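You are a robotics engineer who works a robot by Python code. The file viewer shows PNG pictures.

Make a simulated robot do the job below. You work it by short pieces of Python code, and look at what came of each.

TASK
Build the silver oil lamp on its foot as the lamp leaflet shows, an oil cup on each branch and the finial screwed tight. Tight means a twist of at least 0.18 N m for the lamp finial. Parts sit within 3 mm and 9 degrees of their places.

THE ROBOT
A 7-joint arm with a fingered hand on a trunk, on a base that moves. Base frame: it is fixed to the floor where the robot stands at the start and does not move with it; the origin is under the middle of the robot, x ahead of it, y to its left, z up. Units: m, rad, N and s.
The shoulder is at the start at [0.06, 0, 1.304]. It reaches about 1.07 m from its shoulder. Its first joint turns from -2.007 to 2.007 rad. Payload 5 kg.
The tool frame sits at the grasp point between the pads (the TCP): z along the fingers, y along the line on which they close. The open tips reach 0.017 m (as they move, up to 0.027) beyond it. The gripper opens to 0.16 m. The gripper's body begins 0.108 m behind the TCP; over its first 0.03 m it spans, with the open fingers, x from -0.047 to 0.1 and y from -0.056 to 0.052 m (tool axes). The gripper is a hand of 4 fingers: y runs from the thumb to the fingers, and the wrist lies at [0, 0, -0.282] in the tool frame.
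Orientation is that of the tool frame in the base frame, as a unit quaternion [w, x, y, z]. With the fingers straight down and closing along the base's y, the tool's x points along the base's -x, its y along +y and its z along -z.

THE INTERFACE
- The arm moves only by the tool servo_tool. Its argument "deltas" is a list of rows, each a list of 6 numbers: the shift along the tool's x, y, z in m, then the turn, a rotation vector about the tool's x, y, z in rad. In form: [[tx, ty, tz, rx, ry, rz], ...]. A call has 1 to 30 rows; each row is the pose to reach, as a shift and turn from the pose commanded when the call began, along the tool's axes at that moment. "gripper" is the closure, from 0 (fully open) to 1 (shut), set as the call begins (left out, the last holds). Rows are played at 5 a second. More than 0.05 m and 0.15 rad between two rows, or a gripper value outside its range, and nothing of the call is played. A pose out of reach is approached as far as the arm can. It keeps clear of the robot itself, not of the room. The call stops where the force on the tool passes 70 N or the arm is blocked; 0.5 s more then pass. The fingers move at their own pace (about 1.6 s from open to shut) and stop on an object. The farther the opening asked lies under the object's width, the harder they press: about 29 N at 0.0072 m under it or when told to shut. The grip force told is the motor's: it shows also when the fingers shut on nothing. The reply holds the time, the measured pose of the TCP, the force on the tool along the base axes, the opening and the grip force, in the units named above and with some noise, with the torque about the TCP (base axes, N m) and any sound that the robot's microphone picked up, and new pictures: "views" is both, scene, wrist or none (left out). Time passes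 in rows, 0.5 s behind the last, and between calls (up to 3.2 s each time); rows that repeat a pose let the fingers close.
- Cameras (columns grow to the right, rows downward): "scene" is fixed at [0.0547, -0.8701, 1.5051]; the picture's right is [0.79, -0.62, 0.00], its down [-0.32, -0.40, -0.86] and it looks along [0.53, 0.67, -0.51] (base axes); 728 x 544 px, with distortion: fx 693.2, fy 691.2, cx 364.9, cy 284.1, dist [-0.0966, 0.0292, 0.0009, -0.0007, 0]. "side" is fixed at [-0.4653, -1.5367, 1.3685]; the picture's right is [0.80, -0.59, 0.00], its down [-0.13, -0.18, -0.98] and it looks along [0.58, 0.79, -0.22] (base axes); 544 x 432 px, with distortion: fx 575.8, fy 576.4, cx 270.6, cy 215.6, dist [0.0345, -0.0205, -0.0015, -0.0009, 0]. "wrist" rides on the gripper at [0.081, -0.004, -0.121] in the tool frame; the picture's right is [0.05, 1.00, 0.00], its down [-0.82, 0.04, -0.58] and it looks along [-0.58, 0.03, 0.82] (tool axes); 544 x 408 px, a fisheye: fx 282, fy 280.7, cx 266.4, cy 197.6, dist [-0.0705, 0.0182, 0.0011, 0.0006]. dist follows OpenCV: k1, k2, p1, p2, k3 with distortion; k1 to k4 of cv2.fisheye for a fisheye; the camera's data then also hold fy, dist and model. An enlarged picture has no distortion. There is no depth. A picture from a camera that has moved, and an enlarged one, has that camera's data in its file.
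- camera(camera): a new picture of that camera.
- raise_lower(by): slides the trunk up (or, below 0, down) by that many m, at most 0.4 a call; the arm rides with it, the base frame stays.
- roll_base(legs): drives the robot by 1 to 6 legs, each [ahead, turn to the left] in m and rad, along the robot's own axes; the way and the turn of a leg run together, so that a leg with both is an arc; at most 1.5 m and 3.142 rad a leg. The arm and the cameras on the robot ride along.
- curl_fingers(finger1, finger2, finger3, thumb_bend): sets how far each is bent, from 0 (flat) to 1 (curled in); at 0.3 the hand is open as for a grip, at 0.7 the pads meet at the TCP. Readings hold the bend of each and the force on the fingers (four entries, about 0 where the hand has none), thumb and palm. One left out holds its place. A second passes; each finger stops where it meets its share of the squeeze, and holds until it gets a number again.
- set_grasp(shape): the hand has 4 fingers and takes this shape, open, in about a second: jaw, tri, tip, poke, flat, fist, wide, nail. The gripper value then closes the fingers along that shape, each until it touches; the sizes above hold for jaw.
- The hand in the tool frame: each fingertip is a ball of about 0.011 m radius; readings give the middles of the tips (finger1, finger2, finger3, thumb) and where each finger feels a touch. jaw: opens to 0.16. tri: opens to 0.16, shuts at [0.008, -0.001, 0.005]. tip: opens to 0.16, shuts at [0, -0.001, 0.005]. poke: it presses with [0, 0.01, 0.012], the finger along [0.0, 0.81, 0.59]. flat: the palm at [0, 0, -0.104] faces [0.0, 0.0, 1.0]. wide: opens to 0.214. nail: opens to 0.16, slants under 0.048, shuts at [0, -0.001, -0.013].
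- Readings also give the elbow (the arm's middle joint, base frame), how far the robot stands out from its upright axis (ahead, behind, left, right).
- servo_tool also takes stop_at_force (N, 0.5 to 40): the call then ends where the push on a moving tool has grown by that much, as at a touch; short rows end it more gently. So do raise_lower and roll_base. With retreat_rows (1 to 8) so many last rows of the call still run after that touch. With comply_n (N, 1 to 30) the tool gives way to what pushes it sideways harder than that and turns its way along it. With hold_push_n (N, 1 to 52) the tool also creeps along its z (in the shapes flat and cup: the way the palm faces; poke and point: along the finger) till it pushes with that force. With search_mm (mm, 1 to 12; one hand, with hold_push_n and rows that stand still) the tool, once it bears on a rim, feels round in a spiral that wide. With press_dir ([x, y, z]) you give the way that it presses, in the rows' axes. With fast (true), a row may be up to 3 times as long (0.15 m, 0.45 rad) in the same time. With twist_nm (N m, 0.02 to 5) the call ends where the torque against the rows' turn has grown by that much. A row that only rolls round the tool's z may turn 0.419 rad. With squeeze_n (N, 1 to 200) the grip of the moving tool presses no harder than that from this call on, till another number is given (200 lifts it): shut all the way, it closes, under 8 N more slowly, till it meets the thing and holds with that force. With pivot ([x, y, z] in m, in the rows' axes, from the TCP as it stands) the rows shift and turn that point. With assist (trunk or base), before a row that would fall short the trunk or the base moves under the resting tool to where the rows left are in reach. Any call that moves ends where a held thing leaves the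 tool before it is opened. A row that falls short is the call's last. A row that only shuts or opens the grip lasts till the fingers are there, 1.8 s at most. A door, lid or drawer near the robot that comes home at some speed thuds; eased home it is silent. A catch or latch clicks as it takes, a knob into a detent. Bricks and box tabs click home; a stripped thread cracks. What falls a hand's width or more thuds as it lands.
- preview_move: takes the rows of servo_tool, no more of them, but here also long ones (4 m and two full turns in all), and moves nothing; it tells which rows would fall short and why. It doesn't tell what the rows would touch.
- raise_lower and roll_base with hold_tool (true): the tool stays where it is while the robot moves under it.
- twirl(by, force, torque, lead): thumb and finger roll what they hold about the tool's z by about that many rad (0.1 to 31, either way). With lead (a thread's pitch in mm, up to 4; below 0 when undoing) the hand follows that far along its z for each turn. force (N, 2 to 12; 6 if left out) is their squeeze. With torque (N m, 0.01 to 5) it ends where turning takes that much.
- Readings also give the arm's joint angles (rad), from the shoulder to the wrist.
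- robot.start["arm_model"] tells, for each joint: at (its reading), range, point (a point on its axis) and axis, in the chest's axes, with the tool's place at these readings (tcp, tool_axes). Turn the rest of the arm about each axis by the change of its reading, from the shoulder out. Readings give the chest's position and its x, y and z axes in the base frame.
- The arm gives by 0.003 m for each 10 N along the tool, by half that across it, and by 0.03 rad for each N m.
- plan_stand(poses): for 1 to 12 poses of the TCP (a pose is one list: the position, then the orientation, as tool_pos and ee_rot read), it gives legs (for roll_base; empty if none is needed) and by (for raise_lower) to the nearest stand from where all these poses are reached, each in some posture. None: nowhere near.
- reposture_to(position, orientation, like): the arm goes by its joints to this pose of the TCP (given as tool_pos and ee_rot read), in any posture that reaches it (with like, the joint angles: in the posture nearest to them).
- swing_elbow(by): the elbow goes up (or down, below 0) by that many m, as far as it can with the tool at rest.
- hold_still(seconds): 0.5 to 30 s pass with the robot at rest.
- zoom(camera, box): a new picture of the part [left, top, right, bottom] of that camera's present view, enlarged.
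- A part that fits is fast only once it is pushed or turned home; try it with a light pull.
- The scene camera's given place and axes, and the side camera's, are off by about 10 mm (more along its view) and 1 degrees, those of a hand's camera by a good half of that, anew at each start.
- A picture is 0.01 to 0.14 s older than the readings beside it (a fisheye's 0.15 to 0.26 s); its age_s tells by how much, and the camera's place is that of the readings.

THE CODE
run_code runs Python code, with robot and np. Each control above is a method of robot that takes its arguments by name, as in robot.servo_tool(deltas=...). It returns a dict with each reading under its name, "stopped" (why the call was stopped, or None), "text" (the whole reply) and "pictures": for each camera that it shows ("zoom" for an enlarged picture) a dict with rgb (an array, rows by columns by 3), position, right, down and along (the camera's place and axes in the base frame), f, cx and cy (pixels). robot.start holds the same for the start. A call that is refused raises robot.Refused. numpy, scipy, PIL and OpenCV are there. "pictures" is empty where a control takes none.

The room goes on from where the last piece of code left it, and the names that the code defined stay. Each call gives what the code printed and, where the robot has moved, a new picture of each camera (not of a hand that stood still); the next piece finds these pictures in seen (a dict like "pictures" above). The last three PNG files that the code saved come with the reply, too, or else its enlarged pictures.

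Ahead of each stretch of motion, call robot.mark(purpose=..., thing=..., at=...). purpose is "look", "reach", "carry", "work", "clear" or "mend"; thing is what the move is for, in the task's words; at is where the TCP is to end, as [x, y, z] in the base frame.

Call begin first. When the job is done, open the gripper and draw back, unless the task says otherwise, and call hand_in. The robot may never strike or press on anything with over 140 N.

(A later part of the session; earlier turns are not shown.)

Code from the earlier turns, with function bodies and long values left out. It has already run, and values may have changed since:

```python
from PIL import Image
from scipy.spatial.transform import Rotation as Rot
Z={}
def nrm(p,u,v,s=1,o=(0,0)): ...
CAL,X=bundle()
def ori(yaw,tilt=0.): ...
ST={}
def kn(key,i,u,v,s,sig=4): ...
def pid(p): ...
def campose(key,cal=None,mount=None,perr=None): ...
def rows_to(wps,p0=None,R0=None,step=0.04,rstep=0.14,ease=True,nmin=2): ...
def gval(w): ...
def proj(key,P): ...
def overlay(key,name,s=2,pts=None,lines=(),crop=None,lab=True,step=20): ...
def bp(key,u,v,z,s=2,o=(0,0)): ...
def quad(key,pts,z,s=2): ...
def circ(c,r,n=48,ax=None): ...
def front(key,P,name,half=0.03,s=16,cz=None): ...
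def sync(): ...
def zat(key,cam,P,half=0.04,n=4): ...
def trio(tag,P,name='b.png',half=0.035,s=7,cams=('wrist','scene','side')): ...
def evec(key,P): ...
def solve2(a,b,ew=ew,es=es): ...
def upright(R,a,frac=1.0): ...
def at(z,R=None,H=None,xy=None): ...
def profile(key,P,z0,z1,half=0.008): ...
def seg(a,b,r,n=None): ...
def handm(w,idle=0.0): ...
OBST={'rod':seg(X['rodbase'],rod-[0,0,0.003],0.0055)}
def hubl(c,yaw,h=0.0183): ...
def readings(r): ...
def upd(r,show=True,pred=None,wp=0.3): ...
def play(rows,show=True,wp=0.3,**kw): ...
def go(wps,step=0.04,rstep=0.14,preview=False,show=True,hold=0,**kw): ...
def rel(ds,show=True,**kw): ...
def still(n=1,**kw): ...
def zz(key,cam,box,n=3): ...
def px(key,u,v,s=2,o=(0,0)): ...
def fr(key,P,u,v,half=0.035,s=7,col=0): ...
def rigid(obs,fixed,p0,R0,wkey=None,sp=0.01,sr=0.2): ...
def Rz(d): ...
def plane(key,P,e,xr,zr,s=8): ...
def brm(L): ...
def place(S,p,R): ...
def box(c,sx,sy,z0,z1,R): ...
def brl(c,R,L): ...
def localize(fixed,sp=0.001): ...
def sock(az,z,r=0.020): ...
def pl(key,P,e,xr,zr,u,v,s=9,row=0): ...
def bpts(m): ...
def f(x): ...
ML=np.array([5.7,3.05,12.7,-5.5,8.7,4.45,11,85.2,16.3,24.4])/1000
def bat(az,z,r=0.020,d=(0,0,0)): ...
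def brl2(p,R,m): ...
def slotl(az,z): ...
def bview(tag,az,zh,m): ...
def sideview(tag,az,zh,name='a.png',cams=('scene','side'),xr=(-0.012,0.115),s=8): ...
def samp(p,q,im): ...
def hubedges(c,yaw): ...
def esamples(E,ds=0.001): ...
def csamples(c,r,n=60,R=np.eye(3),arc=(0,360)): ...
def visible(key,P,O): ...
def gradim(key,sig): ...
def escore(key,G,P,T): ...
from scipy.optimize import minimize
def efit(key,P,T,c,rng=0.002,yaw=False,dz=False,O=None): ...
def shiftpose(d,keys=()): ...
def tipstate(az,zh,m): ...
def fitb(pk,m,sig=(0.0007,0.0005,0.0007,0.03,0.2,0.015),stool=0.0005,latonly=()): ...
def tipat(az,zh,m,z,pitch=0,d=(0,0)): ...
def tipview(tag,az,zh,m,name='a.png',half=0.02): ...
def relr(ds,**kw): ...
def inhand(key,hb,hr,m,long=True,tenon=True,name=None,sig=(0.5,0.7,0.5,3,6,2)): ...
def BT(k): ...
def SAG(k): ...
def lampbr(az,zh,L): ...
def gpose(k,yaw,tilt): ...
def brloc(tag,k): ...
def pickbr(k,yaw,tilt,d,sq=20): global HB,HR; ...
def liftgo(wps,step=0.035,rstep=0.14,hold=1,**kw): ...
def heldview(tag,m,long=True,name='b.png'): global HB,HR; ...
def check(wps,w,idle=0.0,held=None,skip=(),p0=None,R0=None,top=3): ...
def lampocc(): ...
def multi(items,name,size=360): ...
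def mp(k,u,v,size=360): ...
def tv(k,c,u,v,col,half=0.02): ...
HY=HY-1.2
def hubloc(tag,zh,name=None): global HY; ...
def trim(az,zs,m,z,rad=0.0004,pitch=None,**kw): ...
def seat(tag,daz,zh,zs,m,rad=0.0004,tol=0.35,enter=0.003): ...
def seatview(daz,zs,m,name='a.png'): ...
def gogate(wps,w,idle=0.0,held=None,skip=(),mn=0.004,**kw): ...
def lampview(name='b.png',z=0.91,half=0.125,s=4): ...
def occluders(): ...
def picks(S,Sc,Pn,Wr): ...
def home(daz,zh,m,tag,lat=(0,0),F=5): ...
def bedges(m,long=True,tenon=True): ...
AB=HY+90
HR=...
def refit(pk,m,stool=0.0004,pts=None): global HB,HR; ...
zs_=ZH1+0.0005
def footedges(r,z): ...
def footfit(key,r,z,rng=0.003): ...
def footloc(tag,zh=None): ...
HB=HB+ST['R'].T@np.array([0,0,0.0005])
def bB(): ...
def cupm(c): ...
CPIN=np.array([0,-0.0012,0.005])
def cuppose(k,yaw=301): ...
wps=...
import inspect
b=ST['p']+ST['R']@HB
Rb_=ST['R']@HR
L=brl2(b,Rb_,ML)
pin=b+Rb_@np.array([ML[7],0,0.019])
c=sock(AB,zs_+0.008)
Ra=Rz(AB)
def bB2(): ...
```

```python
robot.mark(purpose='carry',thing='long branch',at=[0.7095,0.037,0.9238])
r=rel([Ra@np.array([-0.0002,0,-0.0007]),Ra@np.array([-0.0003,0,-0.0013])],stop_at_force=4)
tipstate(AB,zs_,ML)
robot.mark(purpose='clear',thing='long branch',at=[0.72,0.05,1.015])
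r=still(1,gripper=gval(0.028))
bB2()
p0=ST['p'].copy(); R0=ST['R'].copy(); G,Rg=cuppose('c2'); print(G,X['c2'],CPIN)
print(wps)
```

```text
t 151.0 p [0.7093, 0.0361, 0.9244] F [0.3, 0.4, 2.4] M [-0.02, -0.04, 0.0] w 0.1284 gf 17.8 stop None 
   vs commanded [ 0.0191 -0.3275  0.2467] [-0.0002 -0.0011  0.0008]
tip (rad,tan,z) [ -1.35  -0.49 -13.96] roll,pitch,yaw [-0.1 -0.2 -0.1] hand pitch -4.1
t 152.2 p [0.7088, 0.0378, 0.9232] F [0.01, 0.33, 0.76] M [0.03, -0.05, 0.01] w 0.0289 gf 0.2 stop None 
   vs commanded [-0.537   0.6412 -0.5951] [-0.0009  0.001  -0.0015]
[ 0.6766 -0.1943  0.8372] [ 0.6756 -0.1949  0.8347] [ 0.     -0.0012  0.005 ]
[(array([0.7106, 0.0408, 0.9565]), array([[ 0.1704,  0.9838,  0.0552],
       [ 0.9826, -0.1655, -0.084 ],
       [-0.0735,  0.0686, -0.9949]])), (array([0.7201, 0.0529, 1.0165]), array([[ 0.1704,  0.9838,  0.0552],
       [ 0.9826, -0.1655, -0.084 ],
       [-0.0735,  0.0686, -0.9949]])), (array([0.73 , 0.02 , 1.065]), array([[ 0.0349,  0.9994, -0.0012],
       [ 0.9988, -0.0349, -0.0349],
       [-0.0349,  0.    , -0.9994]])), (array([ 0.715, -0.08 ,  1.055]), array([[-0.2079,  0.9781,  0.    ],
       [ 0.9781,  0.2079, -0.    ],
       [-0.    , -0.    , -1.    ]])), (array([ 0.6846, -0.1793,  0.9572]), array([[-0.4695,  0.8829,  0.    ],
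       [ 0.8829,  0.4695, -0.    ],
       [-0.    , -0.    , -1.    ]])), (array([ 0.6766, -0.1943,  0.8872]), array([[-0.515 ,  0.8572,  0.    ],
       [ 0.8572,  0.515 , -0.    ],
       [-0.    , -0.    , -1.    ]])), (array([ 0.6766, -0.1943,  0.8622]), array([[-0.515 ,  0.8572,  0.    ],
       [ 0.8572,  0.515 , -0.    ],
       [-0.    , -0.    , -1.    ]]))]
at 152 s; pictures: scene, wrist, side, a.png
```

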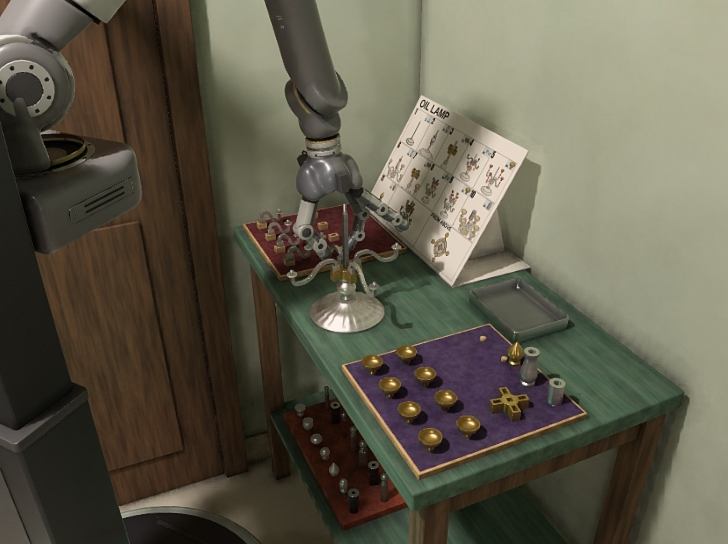

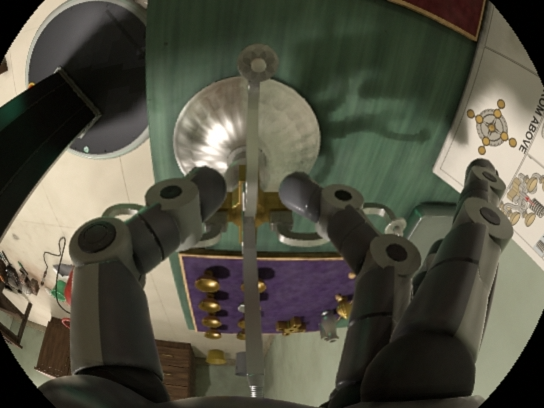

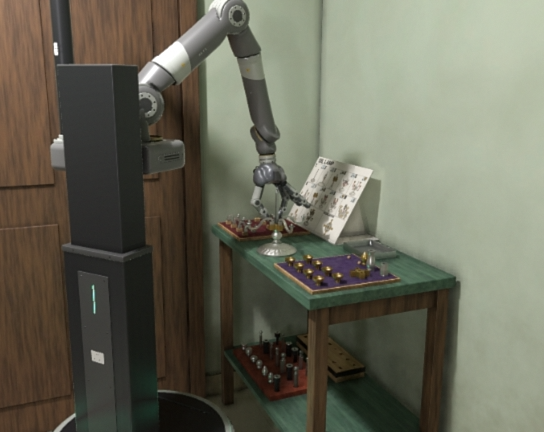

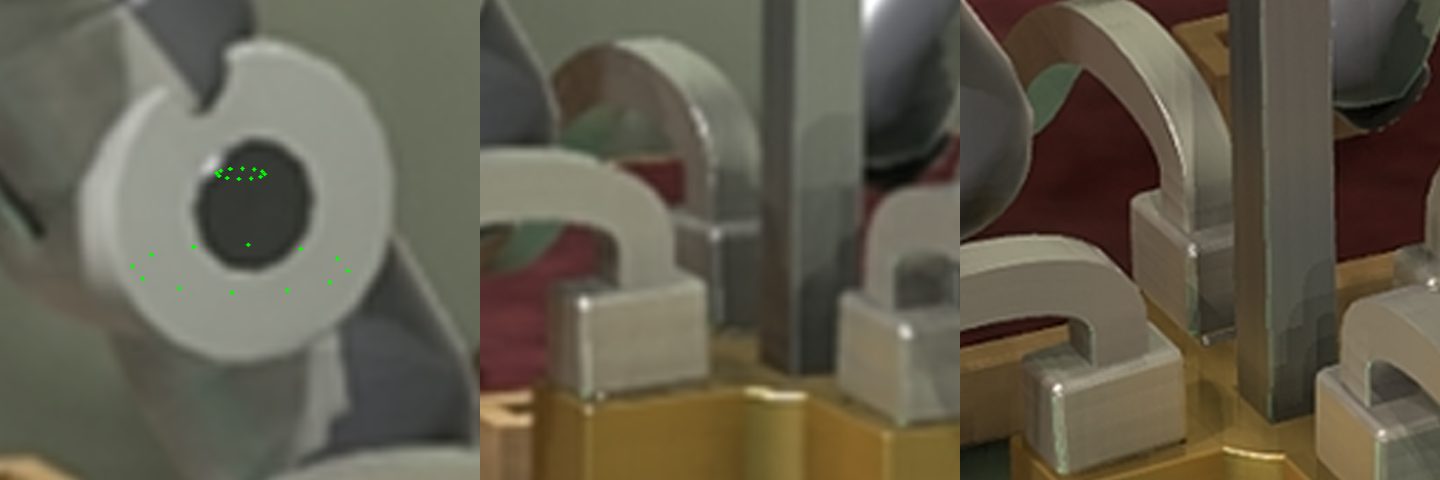

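```python
out=Rz(AB)[:,0]
wps=[(p0+out*0.003+[0,0,0.03],R0),(p0+[0.01,0.015,0.09],R0),(np.array([.73,.02,1.065]),ori(268,2)),(np.array([.715,-.08,1.055]),ori(282)),(G+[.008,.015,.12],ori(298)),(G+[0,0,.05],Rg),(G+[0,0,.025],Rg)]
robot.mark(purpose='reach',thing='oil cup',at=[float(a) for a in G])
r=gogate(wps,0.048,gripper=gval(0.048),hold=1)
def cupl(c,R=np.eye(3)):
    c=np.asarray(c,float); return [circ(c,0.017,ax=R),circ(c-R[:,2]*0.022,0.0065,ax=R)]
def cupview(k,name='a.png'):
    multi([(c,X[k]-[0,0,0.008],0.03,cupl(X[k])) for c in ('wrist','scene','side')],name,size=420)
cupview('c2')
```

```text
check: rod 14mm @0.00 [-0.03   0.03  -0.104]; LB 16mm @0.00 [ 0.    -0.035  0.004]; c2 18mm @0.99 [ 0.    -0.035  0.004]
t 155.7 p [0.6772, -0.1944, 0.8606] F [0.4, -0.9, 0.3] M [0.01, 0.0, -0.03] w 0.0483 gf 0.0 stop None 
   vs commanded [ 0.2591 -0.3381 -0.5136] [-0.0028 -0.0009  0.0058]
   q [1.25, 0.972, 0.312, 1.862, -0.81, 0.48, -0.654]
at 156 s; pictures: scene, wrist, side, a.png
```

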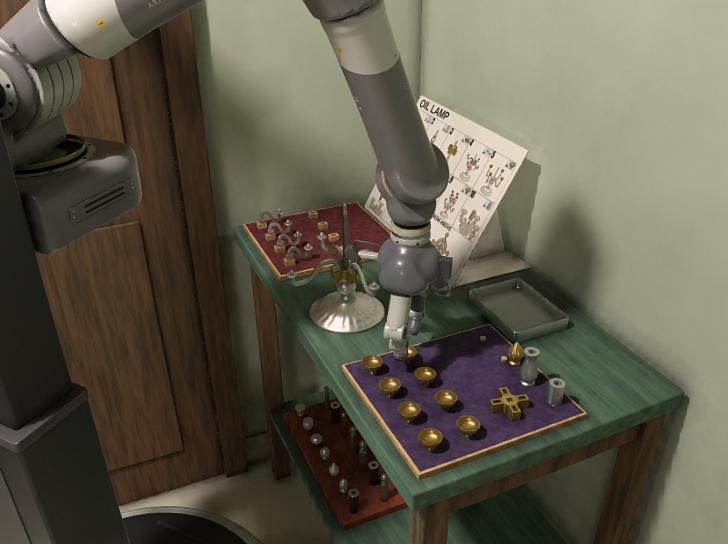

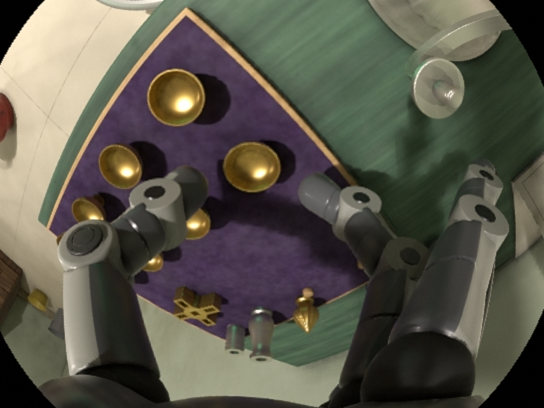

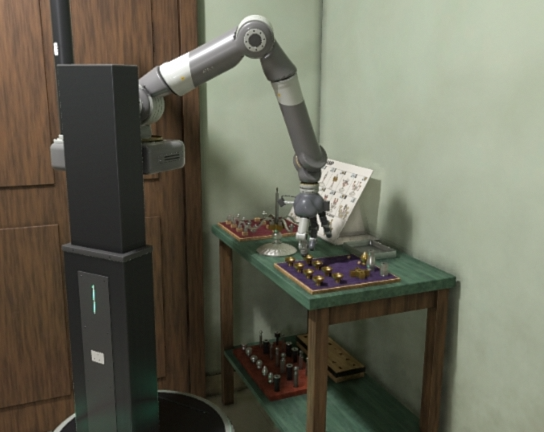

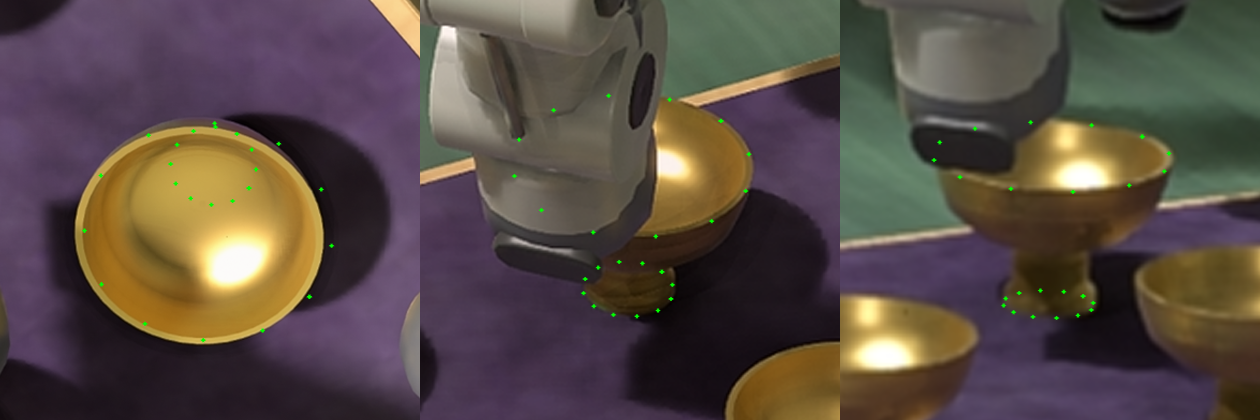

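```python
from scipy.ndimage import gaussian_filter1d, map_coordinates, gaussian_filter
from scipy.optimize import least_squares
def ringpts(key,c,R,r,rng=0.003,n=72,pol=-1,ch=None,sm=0.00015):
    """edge points of a ring, as rays"""
    im=Z[key]['rgb'].astype(float); im=im.mean(2) if ch is None else im@np.array(ch,float)
    im=gaussian_filter(im,1.0); a=np.linspace(0,2*np.pi,n,endpoint=False); rr=np.arange(r-rng,r+rng,0.00005)
    D=np.c_[np.cos(a),np.sin(a),0*a]@R.T; P=c+rr[None,:,None]*D[:,None]; q,_=proj(key,P)
    pr=map_coordinates(im,[q[...,1],q[...,0]],order=1,mode='nearest'); g=gaussian_filter1d(pr,sm/0.00005,axis=1,order=1)
    g=np.abs(g) if pol==0 else g*pol; j=g.argmax(1); return P[np.arange(n),j],g.max(1)
def ringfit(key,c,R,r,rng=0.003,pol=-1,ch=None,tol=0.00025,fixr=False):
    P,g=ringpts(key,c,R,r,rng,pol=pol,ch=ch); xy=((P-c)@R)[:,:2]; best=None; rs=np.random.RandomState(0)
    for it in range(600):
        i=rs.choice(len(xy),3,replace=False); A=np.c_[2*xy[i],np.ones(3)]
        try: s=np.linalg.solve(A,(xy[i]**2).sum(1))
        except Exception: continue
        rad=np.sqrt(max(s[2]+s[:2]@s[:2],0))
        if abs(rad/r-1)>0.07: continue
        inl=np.abs(np.linalg.norm(xy-s[:2],axis=1)-rad)<tol
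        if best is None or inl.sum()>best[0]: best=(inl.sum(),inl,s[:2],rad)
    inl=best[1]; s=least_squares(lambda x:(np.linalg.norm(xy[inl]-x[:2],axis=1)-(r if fixr else x[2]))*1000,np.r_[best[2],best[3]]).x
    return c+R@np.r_[s[:2],0],(r if fixr else s[2]),int(inl.sum()),P[inl]
def cuploc(k):
    zat('wc','wrist',X[k],0.03,n=3); c,rad,n,P=ringfit('wc',X[k],np.eye(3),0.017,rng=0.004)
    print('  cup',k,'seen off by',((c-X[k])*1000).round(2),'r %.2f n %d'%(rad*1000,n)); return c
c=cuploc('c2'); c1=cuploc('c1')
AZ={'A':0,'B':90,'C':180,'D':270}
PIN={k:sock(HY+a,0.9155,0.1055) for k,a in AZ.items()}
def discl(c): return [circ(c,0.009),circ(c+[0,0,0.008],0.002)]
ims=[]
for k in 'ABCD':
    multi([(cam,PIN[k]+[0,0,0.002],0.014,discl(PIN[k])) for cam in ('scene','side')],'t.png',size=300); ims.append(np.array(Image.open('t.png')))
    for cam,j in (('sc',0),('si',1)): Z['p'+k+cam]=Z['m%s%d'%(cam,j)]
import os; os.remove('t.png')
Image.fromarray(np.vstack([np.hstack(ims[:2]),np.hstack(ims[2:])])).save('a.png')
multi([('wrist',PIN['D'],0.014,discl(PIN['D']))],'b.png',size=420)
```

```text
cup c2 seen off by [-0.75 -1.16  0.  ] r 17.06 n 71
  cup c1 seen off by [-0.92 -1.09  0.  ] r 17.08 n 72
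at 156 s; pictures: a.png, b.png
```

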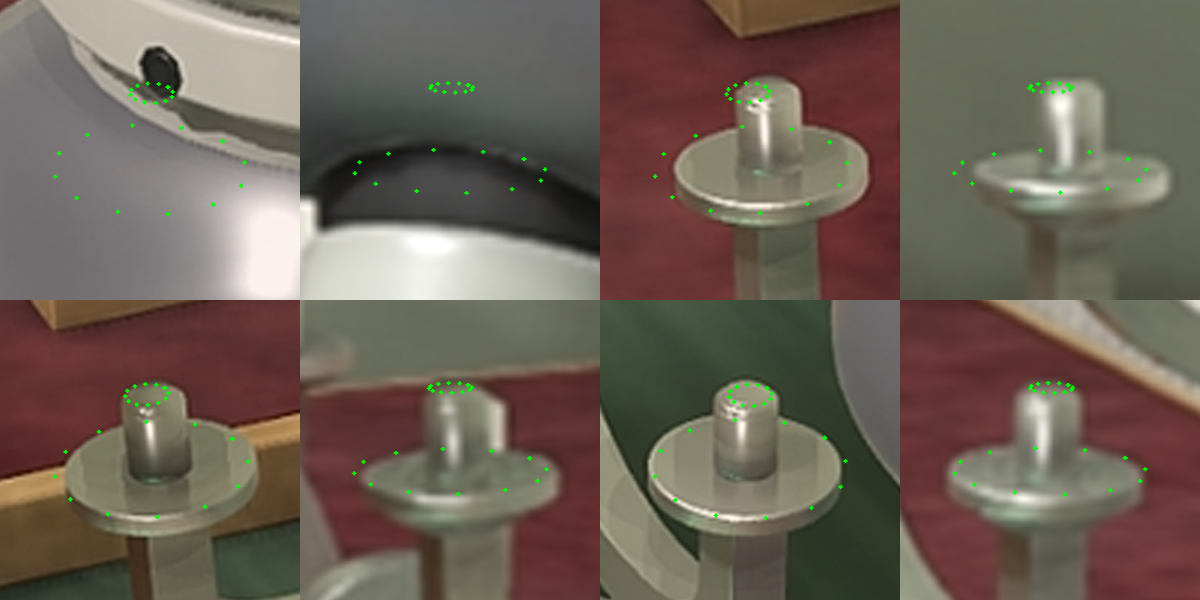

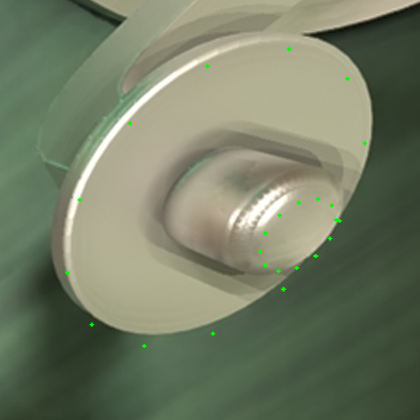

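```python
def tri2(k,uv1,uv2):
    """pin top from clicks in the 300 px tiles"""
    A=[];b=[]
    for key,q in (('p'+k+'sc',uv1),('p'+k+'si',uv2)):
        M=Z[key]['M']; n=nrm(Z[key],(q[0]-M[0,2])/M[0,0],(q[1]-M[1,2])/M[1,1]); C,R=campose(key); d=R@np.r_[n,1]; d/=np.linalg.norm(d); Pm=np.eye(3)-np.outer(d,d); A.append(Pm); b.append(Pm@C)
    return np.linalg.solve(sum(A),sum(b))
for k,a,b in (('B',(171,166),(171,171)),('C',(162,169),(161,176)),('D',(145,166),(146,173))):
    print(k,((tri2(k,a,b)-PIN[k])*1000).round(2))
def pickcup(k,yaw=301,sq=10):
    c=cuploc(k); shiftpose(c-X[k]); G,Rg=cuppose(k,yaw)
    go([(G+[0,0,0.012],Rg),(G,Rg)],step=0.008,stop_at_force=None) if False else go([(G+[0,0,0.012],Rg),(G,Rg)],step=0.008)
    r=still(1,gripper=1.0,squeeze_n=sq); return r
r=pickcup('c2')
print(r['text'])
def cupin(tag='h'):
    c0=ST['p']+ST['R']@np.array([0,-0.0012,0.0025]); zat('wc','wrist',c0,0.03,n=3); c,rad,n,P=ringfit('wc',c0,ST['R'],0.017,rng=0.004)
    print('  in hand',((c-ST['p'])@ST['R']*1000).round(2),'r %.2f n %d'%(rad*1000,n)); return c
c=cupin()
multi([(cam,c-[0,0,0.008],0.03,cupl(c)) for cam in ('wrist','scene','side')],'a.png',size=420)
```

```text
B [ 2.11 -0.35 -0.21]
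C [ 1.47  0.42 -0.78]
D [ 0.54  1.3  -0.55]
  cup c2 seen off by [-0.75 -1.16  0.  ] r 17.06 n 72
t 157.2 p [0.6792, -0.1965, 0.8374] F [-0.4, 0.4, -0.1] M [0.03, 0.02, 0.03] w 0.0483 gf 0.0 stop None 
   vs commanded [ 2.0435 -2.0234  0.3673] [-0.0019 -0.0007 -0.0019]
   q [1.23, 1.028, 0.284, 1.829, -0.812, 0.445, -0.628]
t 158.5 p [0.6791, -0.1965, 0.8377] F [0.14, -0.18, 0.06] M [-0.05, 0.02, -0.01] w 0.0306 gf 9.2 stop None 
   vs commanded [ 0.5299 -0.6368  0.3833] [-0.0017 -0.0005  0.0001]
time: 158.5
tool_pos: [0.6791, -0.1965, 0.8377]
ee_rot: [0.001, 0.493, 0.87, -0.001]
contact_force: [-0.3, -1.3, -0.3]
mean force: [0.14, -0.18, 0.06]
moment: [-0.05, 0.02, -0.01]
grip_width: 0.0306
gripper_force: 9.2
shape: tip
bend: [0.05, 0.64, 0.04, 0.63]
finger forces: [0.0, 4.9, 0.1, 0.0, 5.2, 0.0]
fingertips: [[0.0303, 0.1194, -0.0099], [0.0004, 0.0241, 0.005], [-0.0307, 0.1215, -0.0121], [-0.0004, -0.0255, 0.0039]]
touch: [-, [0.0028, 0.0159, 0.0046], -, [0.0031, -0.0158, 0.003]]
joint angles: [1.229, 1.028, 0.283, 1.829, -0.812, 0.443, -0.628]
elbow: [0.5009, -0.1725, 1.4725]
joints allow a turn about the tool's z of: [5.411, -2.618]
trunk travel left (down, up): [-0.913, 0.077]
robot x, y, heading: [0.1939, 0.0425, 0.444]
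stands out: [0.477, 0.302, 0.345, 0.488]
chest position: [0.1911, 0.0421, 1.3034]
chest axes: [[0.9043, 0.4268, -0.0001], [-0.4268, 0.9043, 0.0002], [0.0001, -0.0001, 1.0]]
  in hand [ 1.91 -0.2   2.5 ] r 17.51 n 42
at 159 s; pictures: scene, wrist, side, a.png
```

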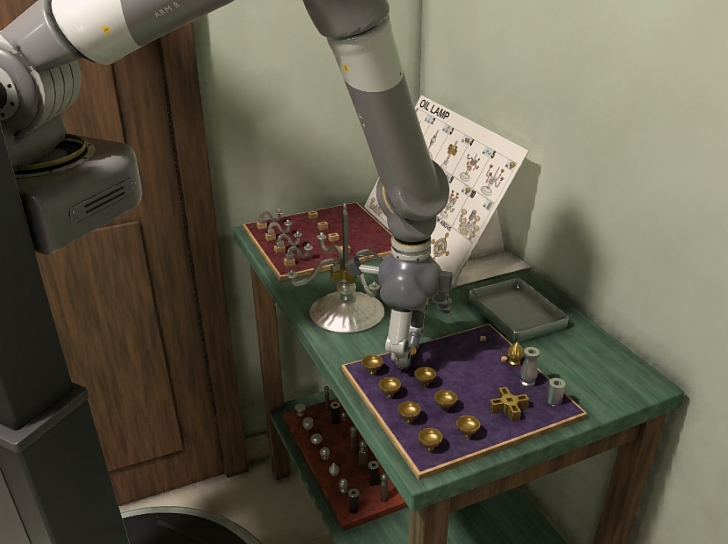

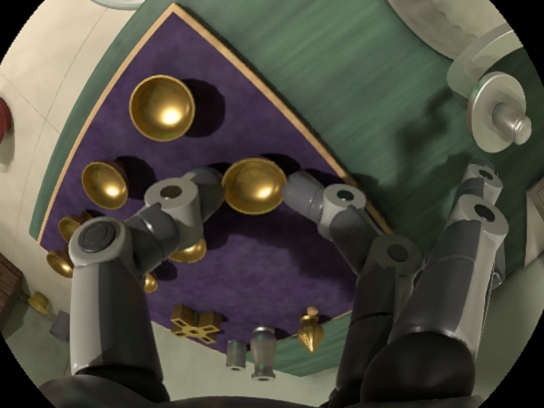

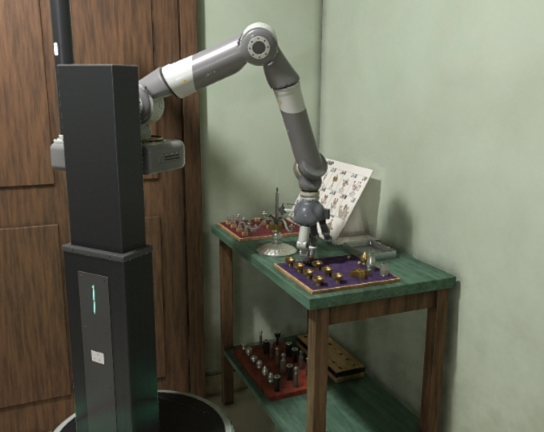

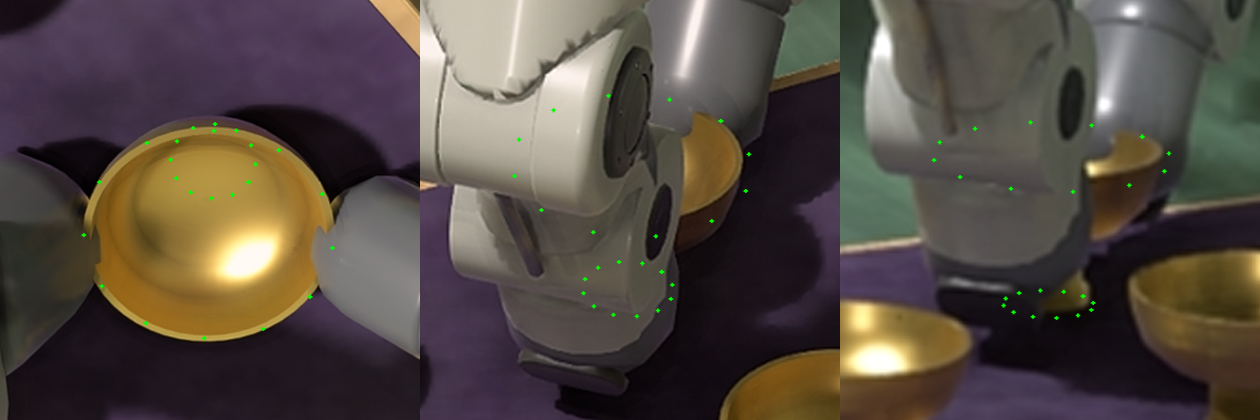

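```python
PIN['B']=PIN['B']+[0.0021,-0.00035,-0.0002]; PIN['C']=PIN['C']+[0.0015,0.0004,-0.0008]; PIN['D']=PIN['D']+[0.0005,0.0013,-0.0005]
CUPH=np.array([0.0022,-0.0004,0.0025])   # rim centre in the tool
def cupheld(): 
    a=np.linspace(0,2*np.pi,12,endpoint=False)
    return np.vstack([np.c_[CUPH+np.c_[0.013*np.cos(a),0.013*np.sin(a),0.003+0*a],0.005+0*a],[np.r_[CUPH+[0,0,0.017],0.007]]])
def cupat(k,yaw,h):
    R=ori(yaw); return PIN[k]+[0,0,h]-R@(CUPH+[0,0,0.022]),R
OBST.pop('c2',None)
p0=ST['p'].copy(); R0=ST['R'].copy(); H,Rh=cupat('B',280,0.014)
wps=[(p0+[0.002,0.002,0.035],R0),(np.array([0.715,-0.15,0.955]),ori(298)),(np.array([0.785,-0.06,0.995]),ori(290)),(np.array([0.79,0.03,0.995]),ori(284)),(H+[0.025,-0.008,0.028],ori(281)),(H+[0,0,0.01],Rh),(H,Rh)]
check(wps,0.031,0.3,cupheld(),skip=('top',),top=5)
```

```text
check: LB 4mm @0.99 [ 0.002 -0.     0.02 ]; rod 13mm @0.69 [ 0.    -0.061 -0.05 ]; c4 19mm @0.00 [ 0.    -0.046 -0.014]; c3 19mm @0.00 [ 0.    -0.046 -0.014]; c1 20mm @0.00 [ 0.    -0.046 -0.014]
at 159 s; pictures: none, as the robot has not moved
```

```python
wps=[(p0+[0.002,0.002,0.035],R0),(np.array([0.72,-0.15,0.955]),ori(298)),(np.array([0.795,-0.06,0.995]),ori(290)),(np.array([0.80,0.04,0.995]),ori(284)),(H+[0.03,-0.002,0.028],ori(281)),(H+[0,0,0.01],Rh),(H,Rh)]
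check(wps,0.031,0.3,cupheld(),skip=('top',),top=3)
robot.mark(purpose='carry',thing='oil cup',at=[float(a) for a in H-[0,0,0.014]])
r=liftgo(wps)
print(r['grip_width'],r['touch'],r['bend'])
c=cupin()
def cuphover(k,name='a.png'):
    c0=ST['p']+ST['R']@CUPH; P=PIN[k]+[0,0,0.014]
    multi([('wrist',PIN[k]+[0,0,0.02],0.03,[circ(c0,0.017),circ(PIN[k],0.009)])]+[(cam,P,0.022,cupl(c0)+discl(PIN[k])) for cam in ('scene','side')],name,size=480)
cuphover('B')
```

```text
check: LB 4mm @0.99 [ 0.002 -0.     0.02 ]; c4 19mm @0.00 [ 0.    -0.046 -0.014]; c3 19mm @0.00 [ 0.    -0.046 -0.014]
t 159.7 p [0.6776, -0.196, 0.8491] F [-0.3, -0.2, 0.0] M [0.0, 0.01, -0.03] w 0.0083 gf 0.0 stop stopped in row 4: the held thing left the tool; the commanded pose is now the measured one 
   q [1.237, 1.0, 0.293, 1.848, -0.803, 0.456, -0.642]
Traceback (most recent call last):
  File "code99", line 5, in <module>
    print(r['grip_width'],r['touch'],r['bend'])
                          ~^^^^^^^^^
KeyError: 'touch'
at 160 s; pictures: scene, wrist, side
```

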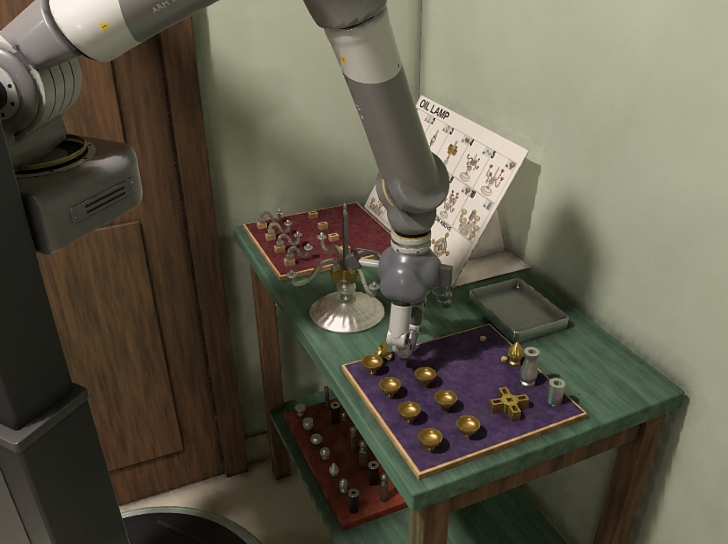

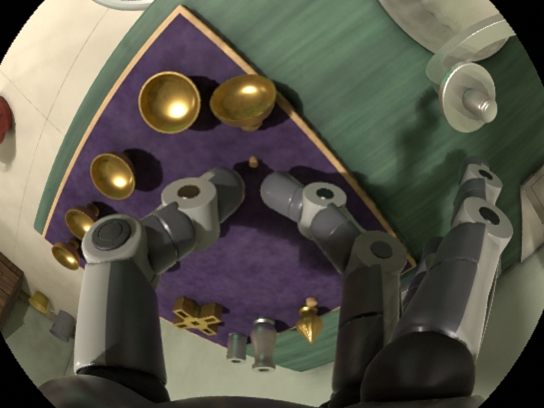

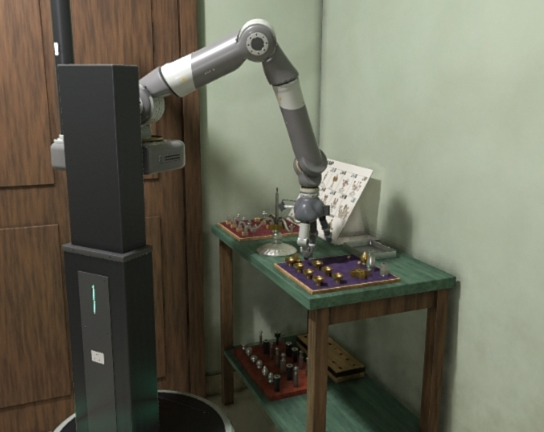

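```python
P=X['c2']+[-0.025,0.03,-0.01]
multi([(cam,P,0.06,cupl(X['c1'])) for cam in ('wrist','scene','side')],'a.png',size=520)
Image.fromarray(robot.camera(camera='wrist')['pictures']['wrist']['rgb']).resize((1088,816)).save('b.png')
```

```text
at 160 s; pictures: a.png, b.png
```

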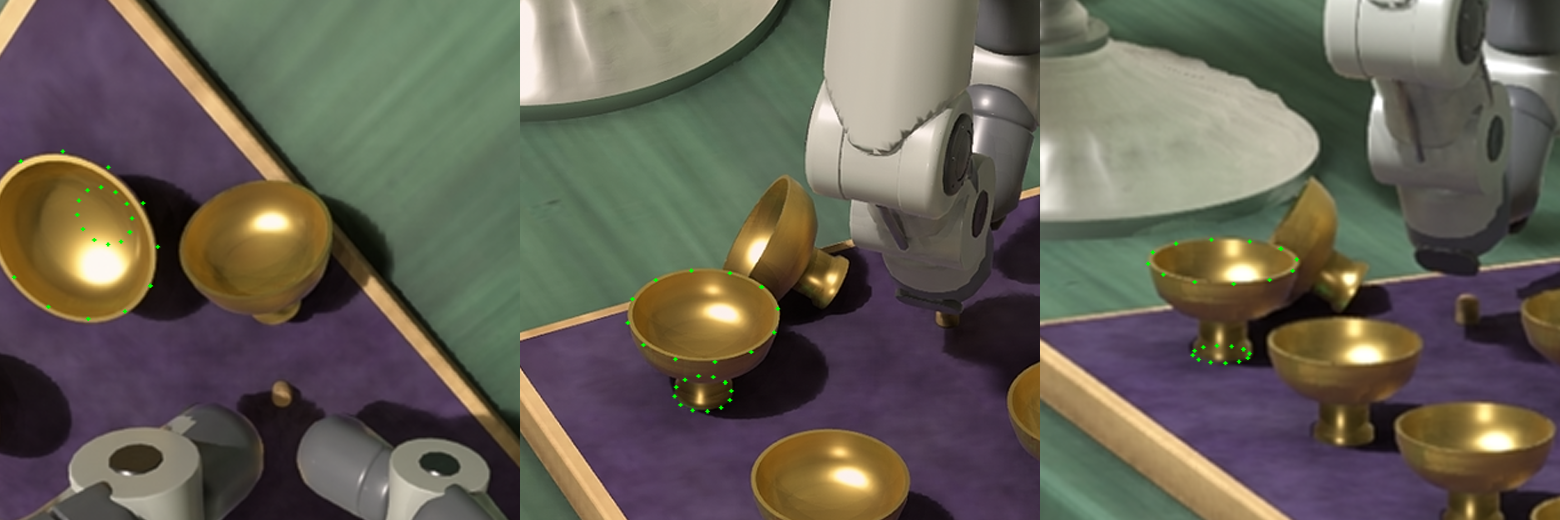

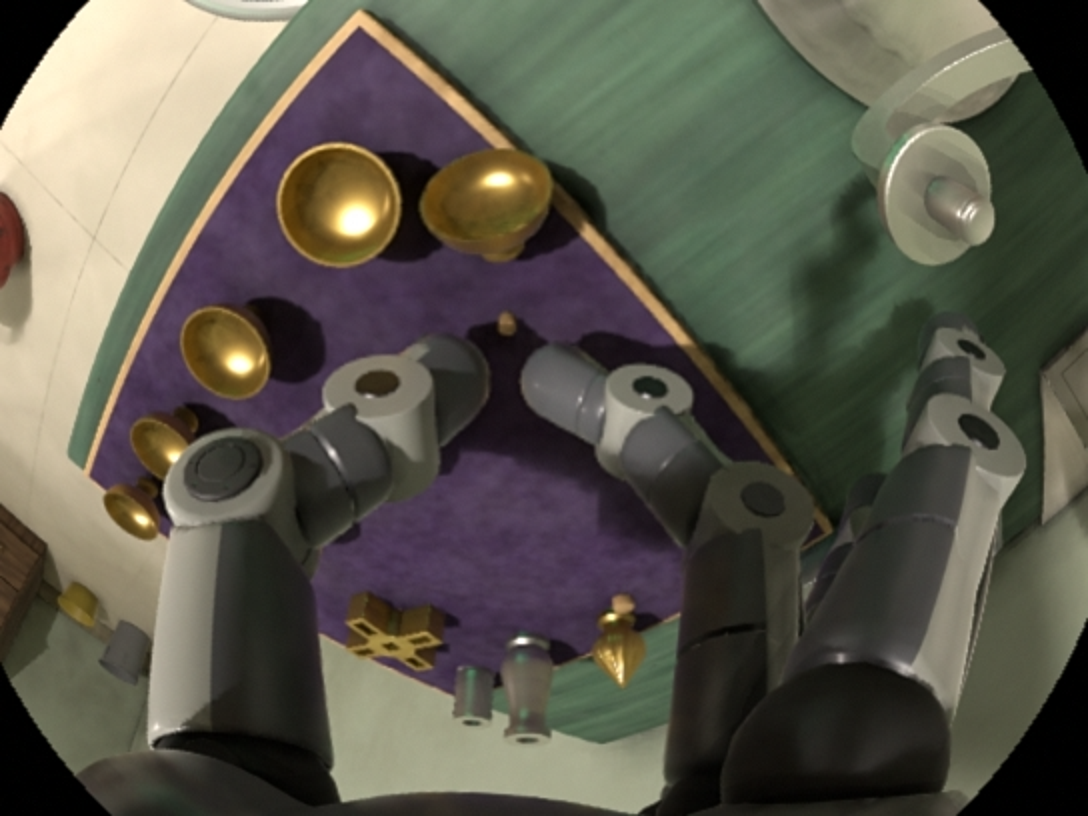

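```python
def axR(az,tl): return Rz(az)@Rot.from_euler('y',tl,degrees=True).as_matrix()
def rimres(c,R,r,obs):
    out=[]
    for key,n in obs:
        C,Rc=campose(key); x=(circ(c,r,n=720,ax=R)-C)@Rc; d=np.linalg.norm(x[:,:2]/x[:,2:]-n,axis=1); out.append(d.min()*np.linalg.norm(c-C)*1000)
    return np.array(out)
obs=[('mwr0',mp('mwr0',*q,520)) for q in [(181,245),(200,205),(250,181),(300,186),(331,222),(322,262),(280,292),(235,298),(195,282)]]
obs+=[('msc1',mp('msc1',*q,520)) for q in [(785,176),(792,205),(782,245),(727,265),(750,210)]]+[('msi2',mp('msi2',1313,178,520))]
c0=np.r_[X['c2'][:2]+[-0.03,0.03],0.829]
s=least_squares(lambda x:rimres(c0+x[:3]/1000,axR(x[3],x[4]),0.017,obs),[0,0,0,140,60],diff_step=1e-3,x_scale=[1,1,1,3,3],jac='3-point') if False else None
s=minimize(lambda x:(rimres(c0+x[:3]/1000,axR(x[3],x[4]),0.017,obs)**2).sum(),[0,0,0,140,60],method='Powell')
FC=c0+s.x[:3]/1000; FAZ,FTL=s.x[3:]; print(FC,FAZ,FTL,rimres(FC,axR(FAZ,FTL),0.017,obs).round(2), 'from c1',(FC-X['c1'])*1000, np.degrees(np.arctan2(*(FC-X['c1'])[1::-1])))
multi([(cam,FC,0.03,cupl(FC,axR(FAZ,FTL))) for cam in ('wrist','scene','side')],'a.png',size=480)
print({k:X[k].round(4) for k in X if k[0]=='c'}); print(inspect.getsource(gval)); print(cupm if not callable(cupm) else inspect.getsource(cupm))
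```

```text
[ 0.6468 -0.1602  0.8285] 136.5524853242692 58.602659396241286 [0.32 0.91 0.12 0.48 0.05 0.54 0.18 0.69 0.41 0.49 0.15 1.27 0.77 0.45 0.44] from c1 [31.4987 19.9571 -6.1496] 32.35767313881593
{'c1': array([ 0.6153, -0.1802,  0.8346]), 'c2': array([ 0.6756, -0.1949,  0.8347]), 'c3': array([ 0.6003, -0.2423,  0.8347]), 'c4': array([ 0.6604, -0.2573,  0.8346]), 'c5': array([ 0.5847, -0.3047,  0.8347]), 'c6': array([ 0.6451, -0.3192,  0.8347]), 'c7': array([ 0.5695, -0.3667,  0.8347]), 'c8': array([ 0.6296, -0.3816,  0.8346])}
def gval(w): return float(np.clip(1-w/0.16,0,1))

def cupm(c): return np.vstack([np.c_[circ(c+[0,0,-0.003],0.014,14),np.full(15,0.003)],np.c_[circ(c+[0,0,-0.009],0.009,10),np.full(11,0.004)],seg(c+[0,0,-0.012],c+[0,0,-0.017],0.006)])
at 160 s; pictures: a.png
```

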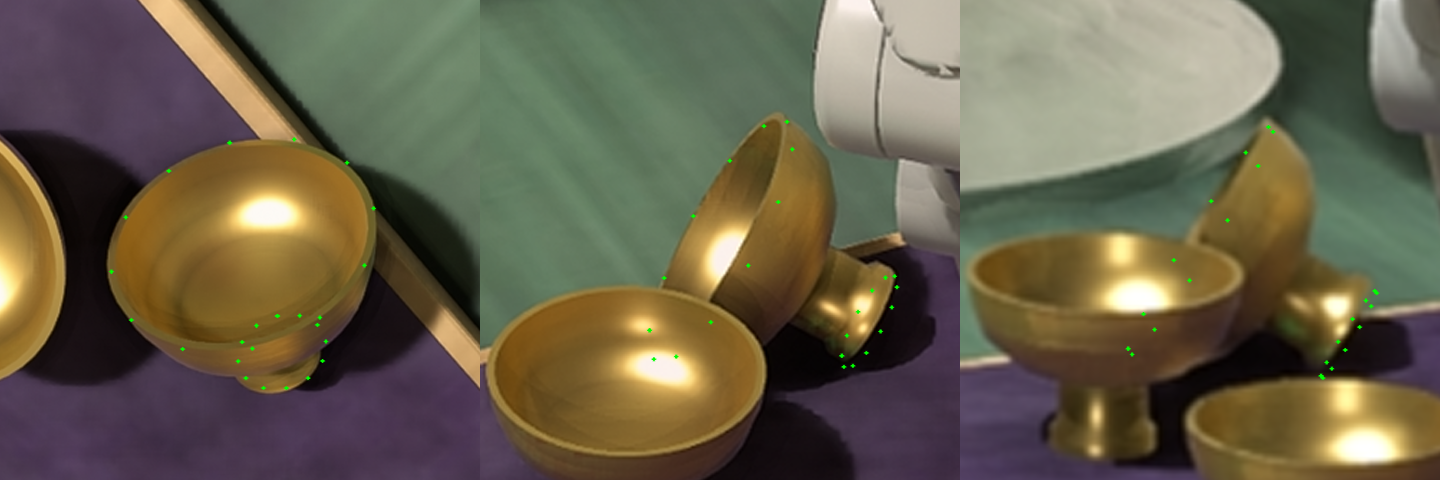

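```python
def cupmR(c,R):
    m=cupm(np.zeros(3)); return np.c_[m[:,:3]@R.T+c,m[:,3]]
OBST['fc']=cupmR(FC,axR(FAZ,FTL))
CT=np.array([0.008,-0.001,0.0045])
def cuppose(k,yaw=301): R=ori(yaw); return X[k]+[0,0,-0.002]-R@CT,R
G,Rg=cuppose('c4')
p0=ST['p'].copy()
wps=[(p0+[0,-0.004,0.025],ST['R']),(G+[0.002,0.015,0.052],Rg),(G+[0,0,0.048],Rg)]
robot.mark(purpose='reach',thing='oil cup',at=[float(a) for a in G])
r=gogate(wps,0.008,idle=0.3,step=0.025)
r=upd(robot.set_grasp(shape='tri')); print(r['fingertips'],r['bend'])
r=go([(G+[0,0,0.03],Rg)],step=0.005,hold=2,gripper=gval(0.046),squeeze_n=10); print(r['fingertips'],r['bend'])
cuploc('c4'); cupview('c4')
```

```text
check: top 22mm @0.00 [0.03  0.092 0.006]; fc 24mm @0.00 [ 0.    -0.015  0.004]; LD 24mm @0.00 [ 0.03   0.059 -0.067]
t 161.5 p [0.666, -0.2603, 0.884] F [-0.2, 0.9, 0.0] M [0.0, 0.01, 0.0] w 0.0 gf 10.0 stop None 
   q [1.391, 0.962, 0.356, 1.791, -0.784, 0.583, -0.857]
t 162.4 p [0.6661, -0.2605, 0.8837] F [-0.2, -0.4, -0.1] M [-0.02, 0.02, 0.0] w 0.1598 gf 0.0 stop None 
[[0.0304, 0.0915, 0.0057], [-0.0004, 0.0882, 0.0072], [-0.0302, 0.1233, -0.0145], [-0.0001, -0.0839, 0.0081]] [0.3, 0.31, 0.03, 0.32]
t 164.5 p [0.6636, -0.2646, 0.8685] F [0.26, -0.23, -0.25] M [-0.02, 0.02, 0.02] w 0.0524 gf 0.1 stop None 
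   q [1.388, 0.998, 0.339, 1.768, -0.789, 0.562, -0.853]
[[0.0299, 0.034, 0.0054], [-0.0011, 0.034, 0.0064], [-0.0301, 0.1243, -0.0151], [0.0001, -0.0416, 0.0041]] [0.58, 0.58, 0.02, 0.55]
  cup c4 seen off by [ 0.06 -1.02  0.  ] r 17.15 n 72
at 165 s; pictures: scene, wrist, side, a.png
```

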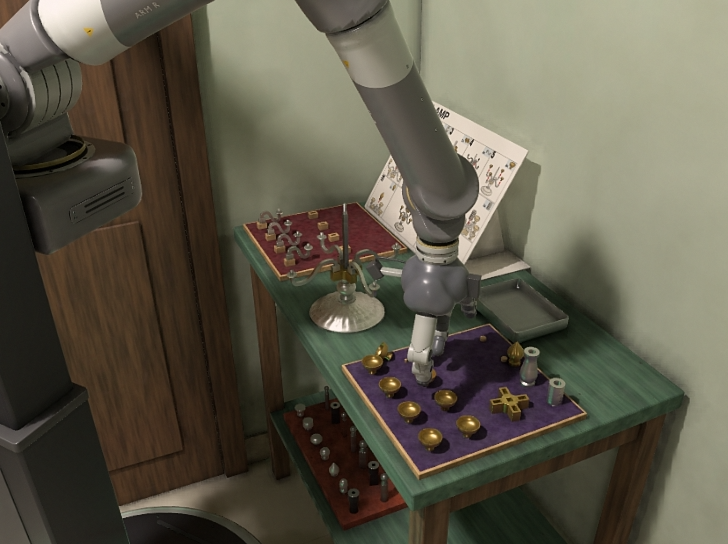

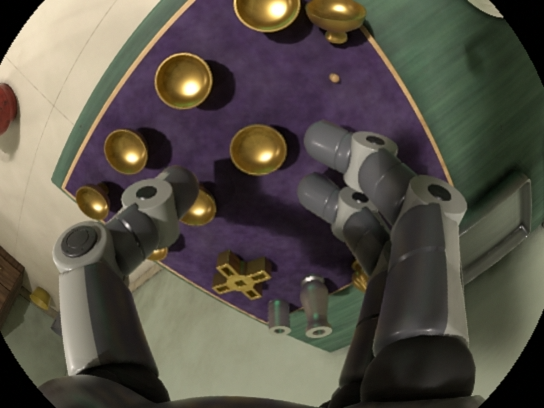

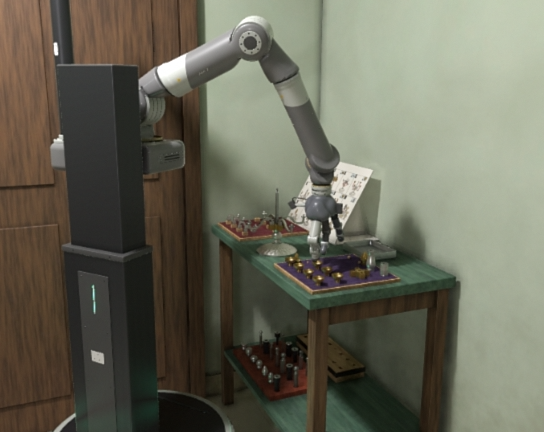

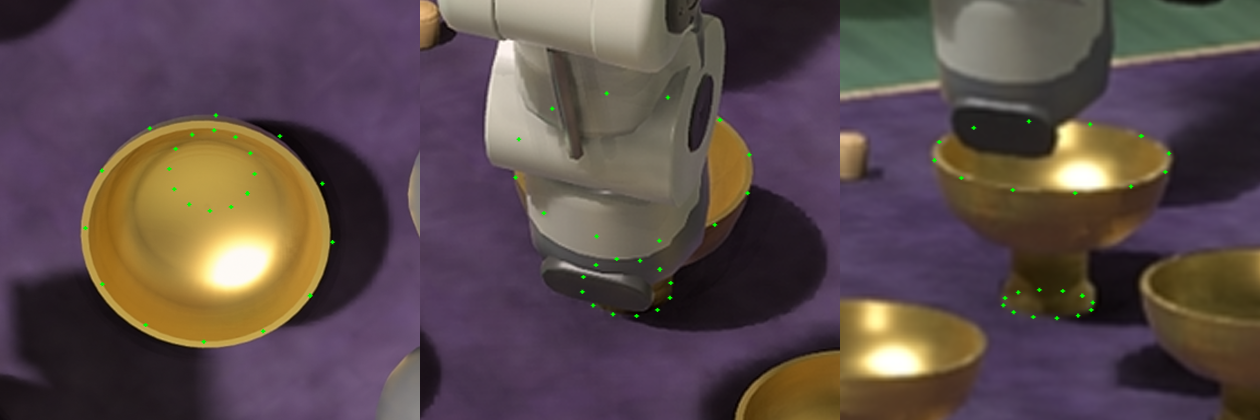

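```python
def cuptool(c0=None):
    c0=ST['p']+ST['R']@(np.array([0.008,-0.001,0.0025]) if c0 is None else c0); zat('wc','wrist',c0,0.03,n=3); c,rad,n,P=ringfit('wc',c0,ST['R'],0.017,rng=0.004)
    t=(c-ST['p'])@ST['R']; print('  cup in tool',(t*1000).round(2),'r %.2f n %d'%(rad*1000,n)); return t,rad
def downcup(k,yaw):
    c=cuploc(k); shiftpose(c-X[k]); G,Rg=cuppose(k,yaw)
    go([(G+[0,0,0.012],Rg),(G,Rg)],step=0.009)
    return cuptool()
t,rad=downcup('c4',301)
if abs(t[0]-0.008)<0.0028 and abs(t[1]+0.001)<0.003:
    r=still(1,gripper=1.0,squeeze_n=10); print(r['fingertips'],r['bend'],r.get('touch'),r['finger forces'])
    t,rad=cuptool()
c=ST['p']+ST['R']@t
multi([(cam,c-[0,0,0.008],0.03,cupl(c)) for cam in ('wrist','scene','side')],'a.png',size=420)
```

```text
cup c4 seen off by [ 0.06 -1.02  0.  ] r 17.15 n 72
t 166.3 p [0.6655, -0.2638, 0.8354] F [-0.9, -1.0, 0.1] M [0.02, -0.03, -0.03] w 0.047 gf 0.1 stop None 
   vs commanded [ 0.0987 -0.3644 -2.112 ] [-0.0024 -0.0002  0.0045]
   q [1.36, 1.068, 0.309, 1.731, -0.796, 0.52, -0.831]
  cup in tool [ 7.36 -1.61  2.5 ] r 17.22 n 70
t 167.8 p [0.6656, -0.264, 0.8356] F [0.14, -0.09, -0.01] M [0.01, 0.01, 0.01] w 0.0247 gf 0.1 stop None 
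   vs commanded [ 0.1486 -0.2859 -0.4116] [-0.0002 -0.0001  0.    ]
[[0.031, 0.0151, 0.0061], [0.0002, 0.0229, 0.0062], [-0.0302, 0.1254, -0.0151], [-0.0003, -0.0282, 0.0039]] [0.67, 0.64, 0.02, 0.62] None [0.1, 0.0, 0.0, 0.1, 0.1, 0.0]
  cup in tool [ 7.74 -1.66  2.5 ] r 17.49 n 60
at 168 s; pictures: scene, wrist, side, a.png
```

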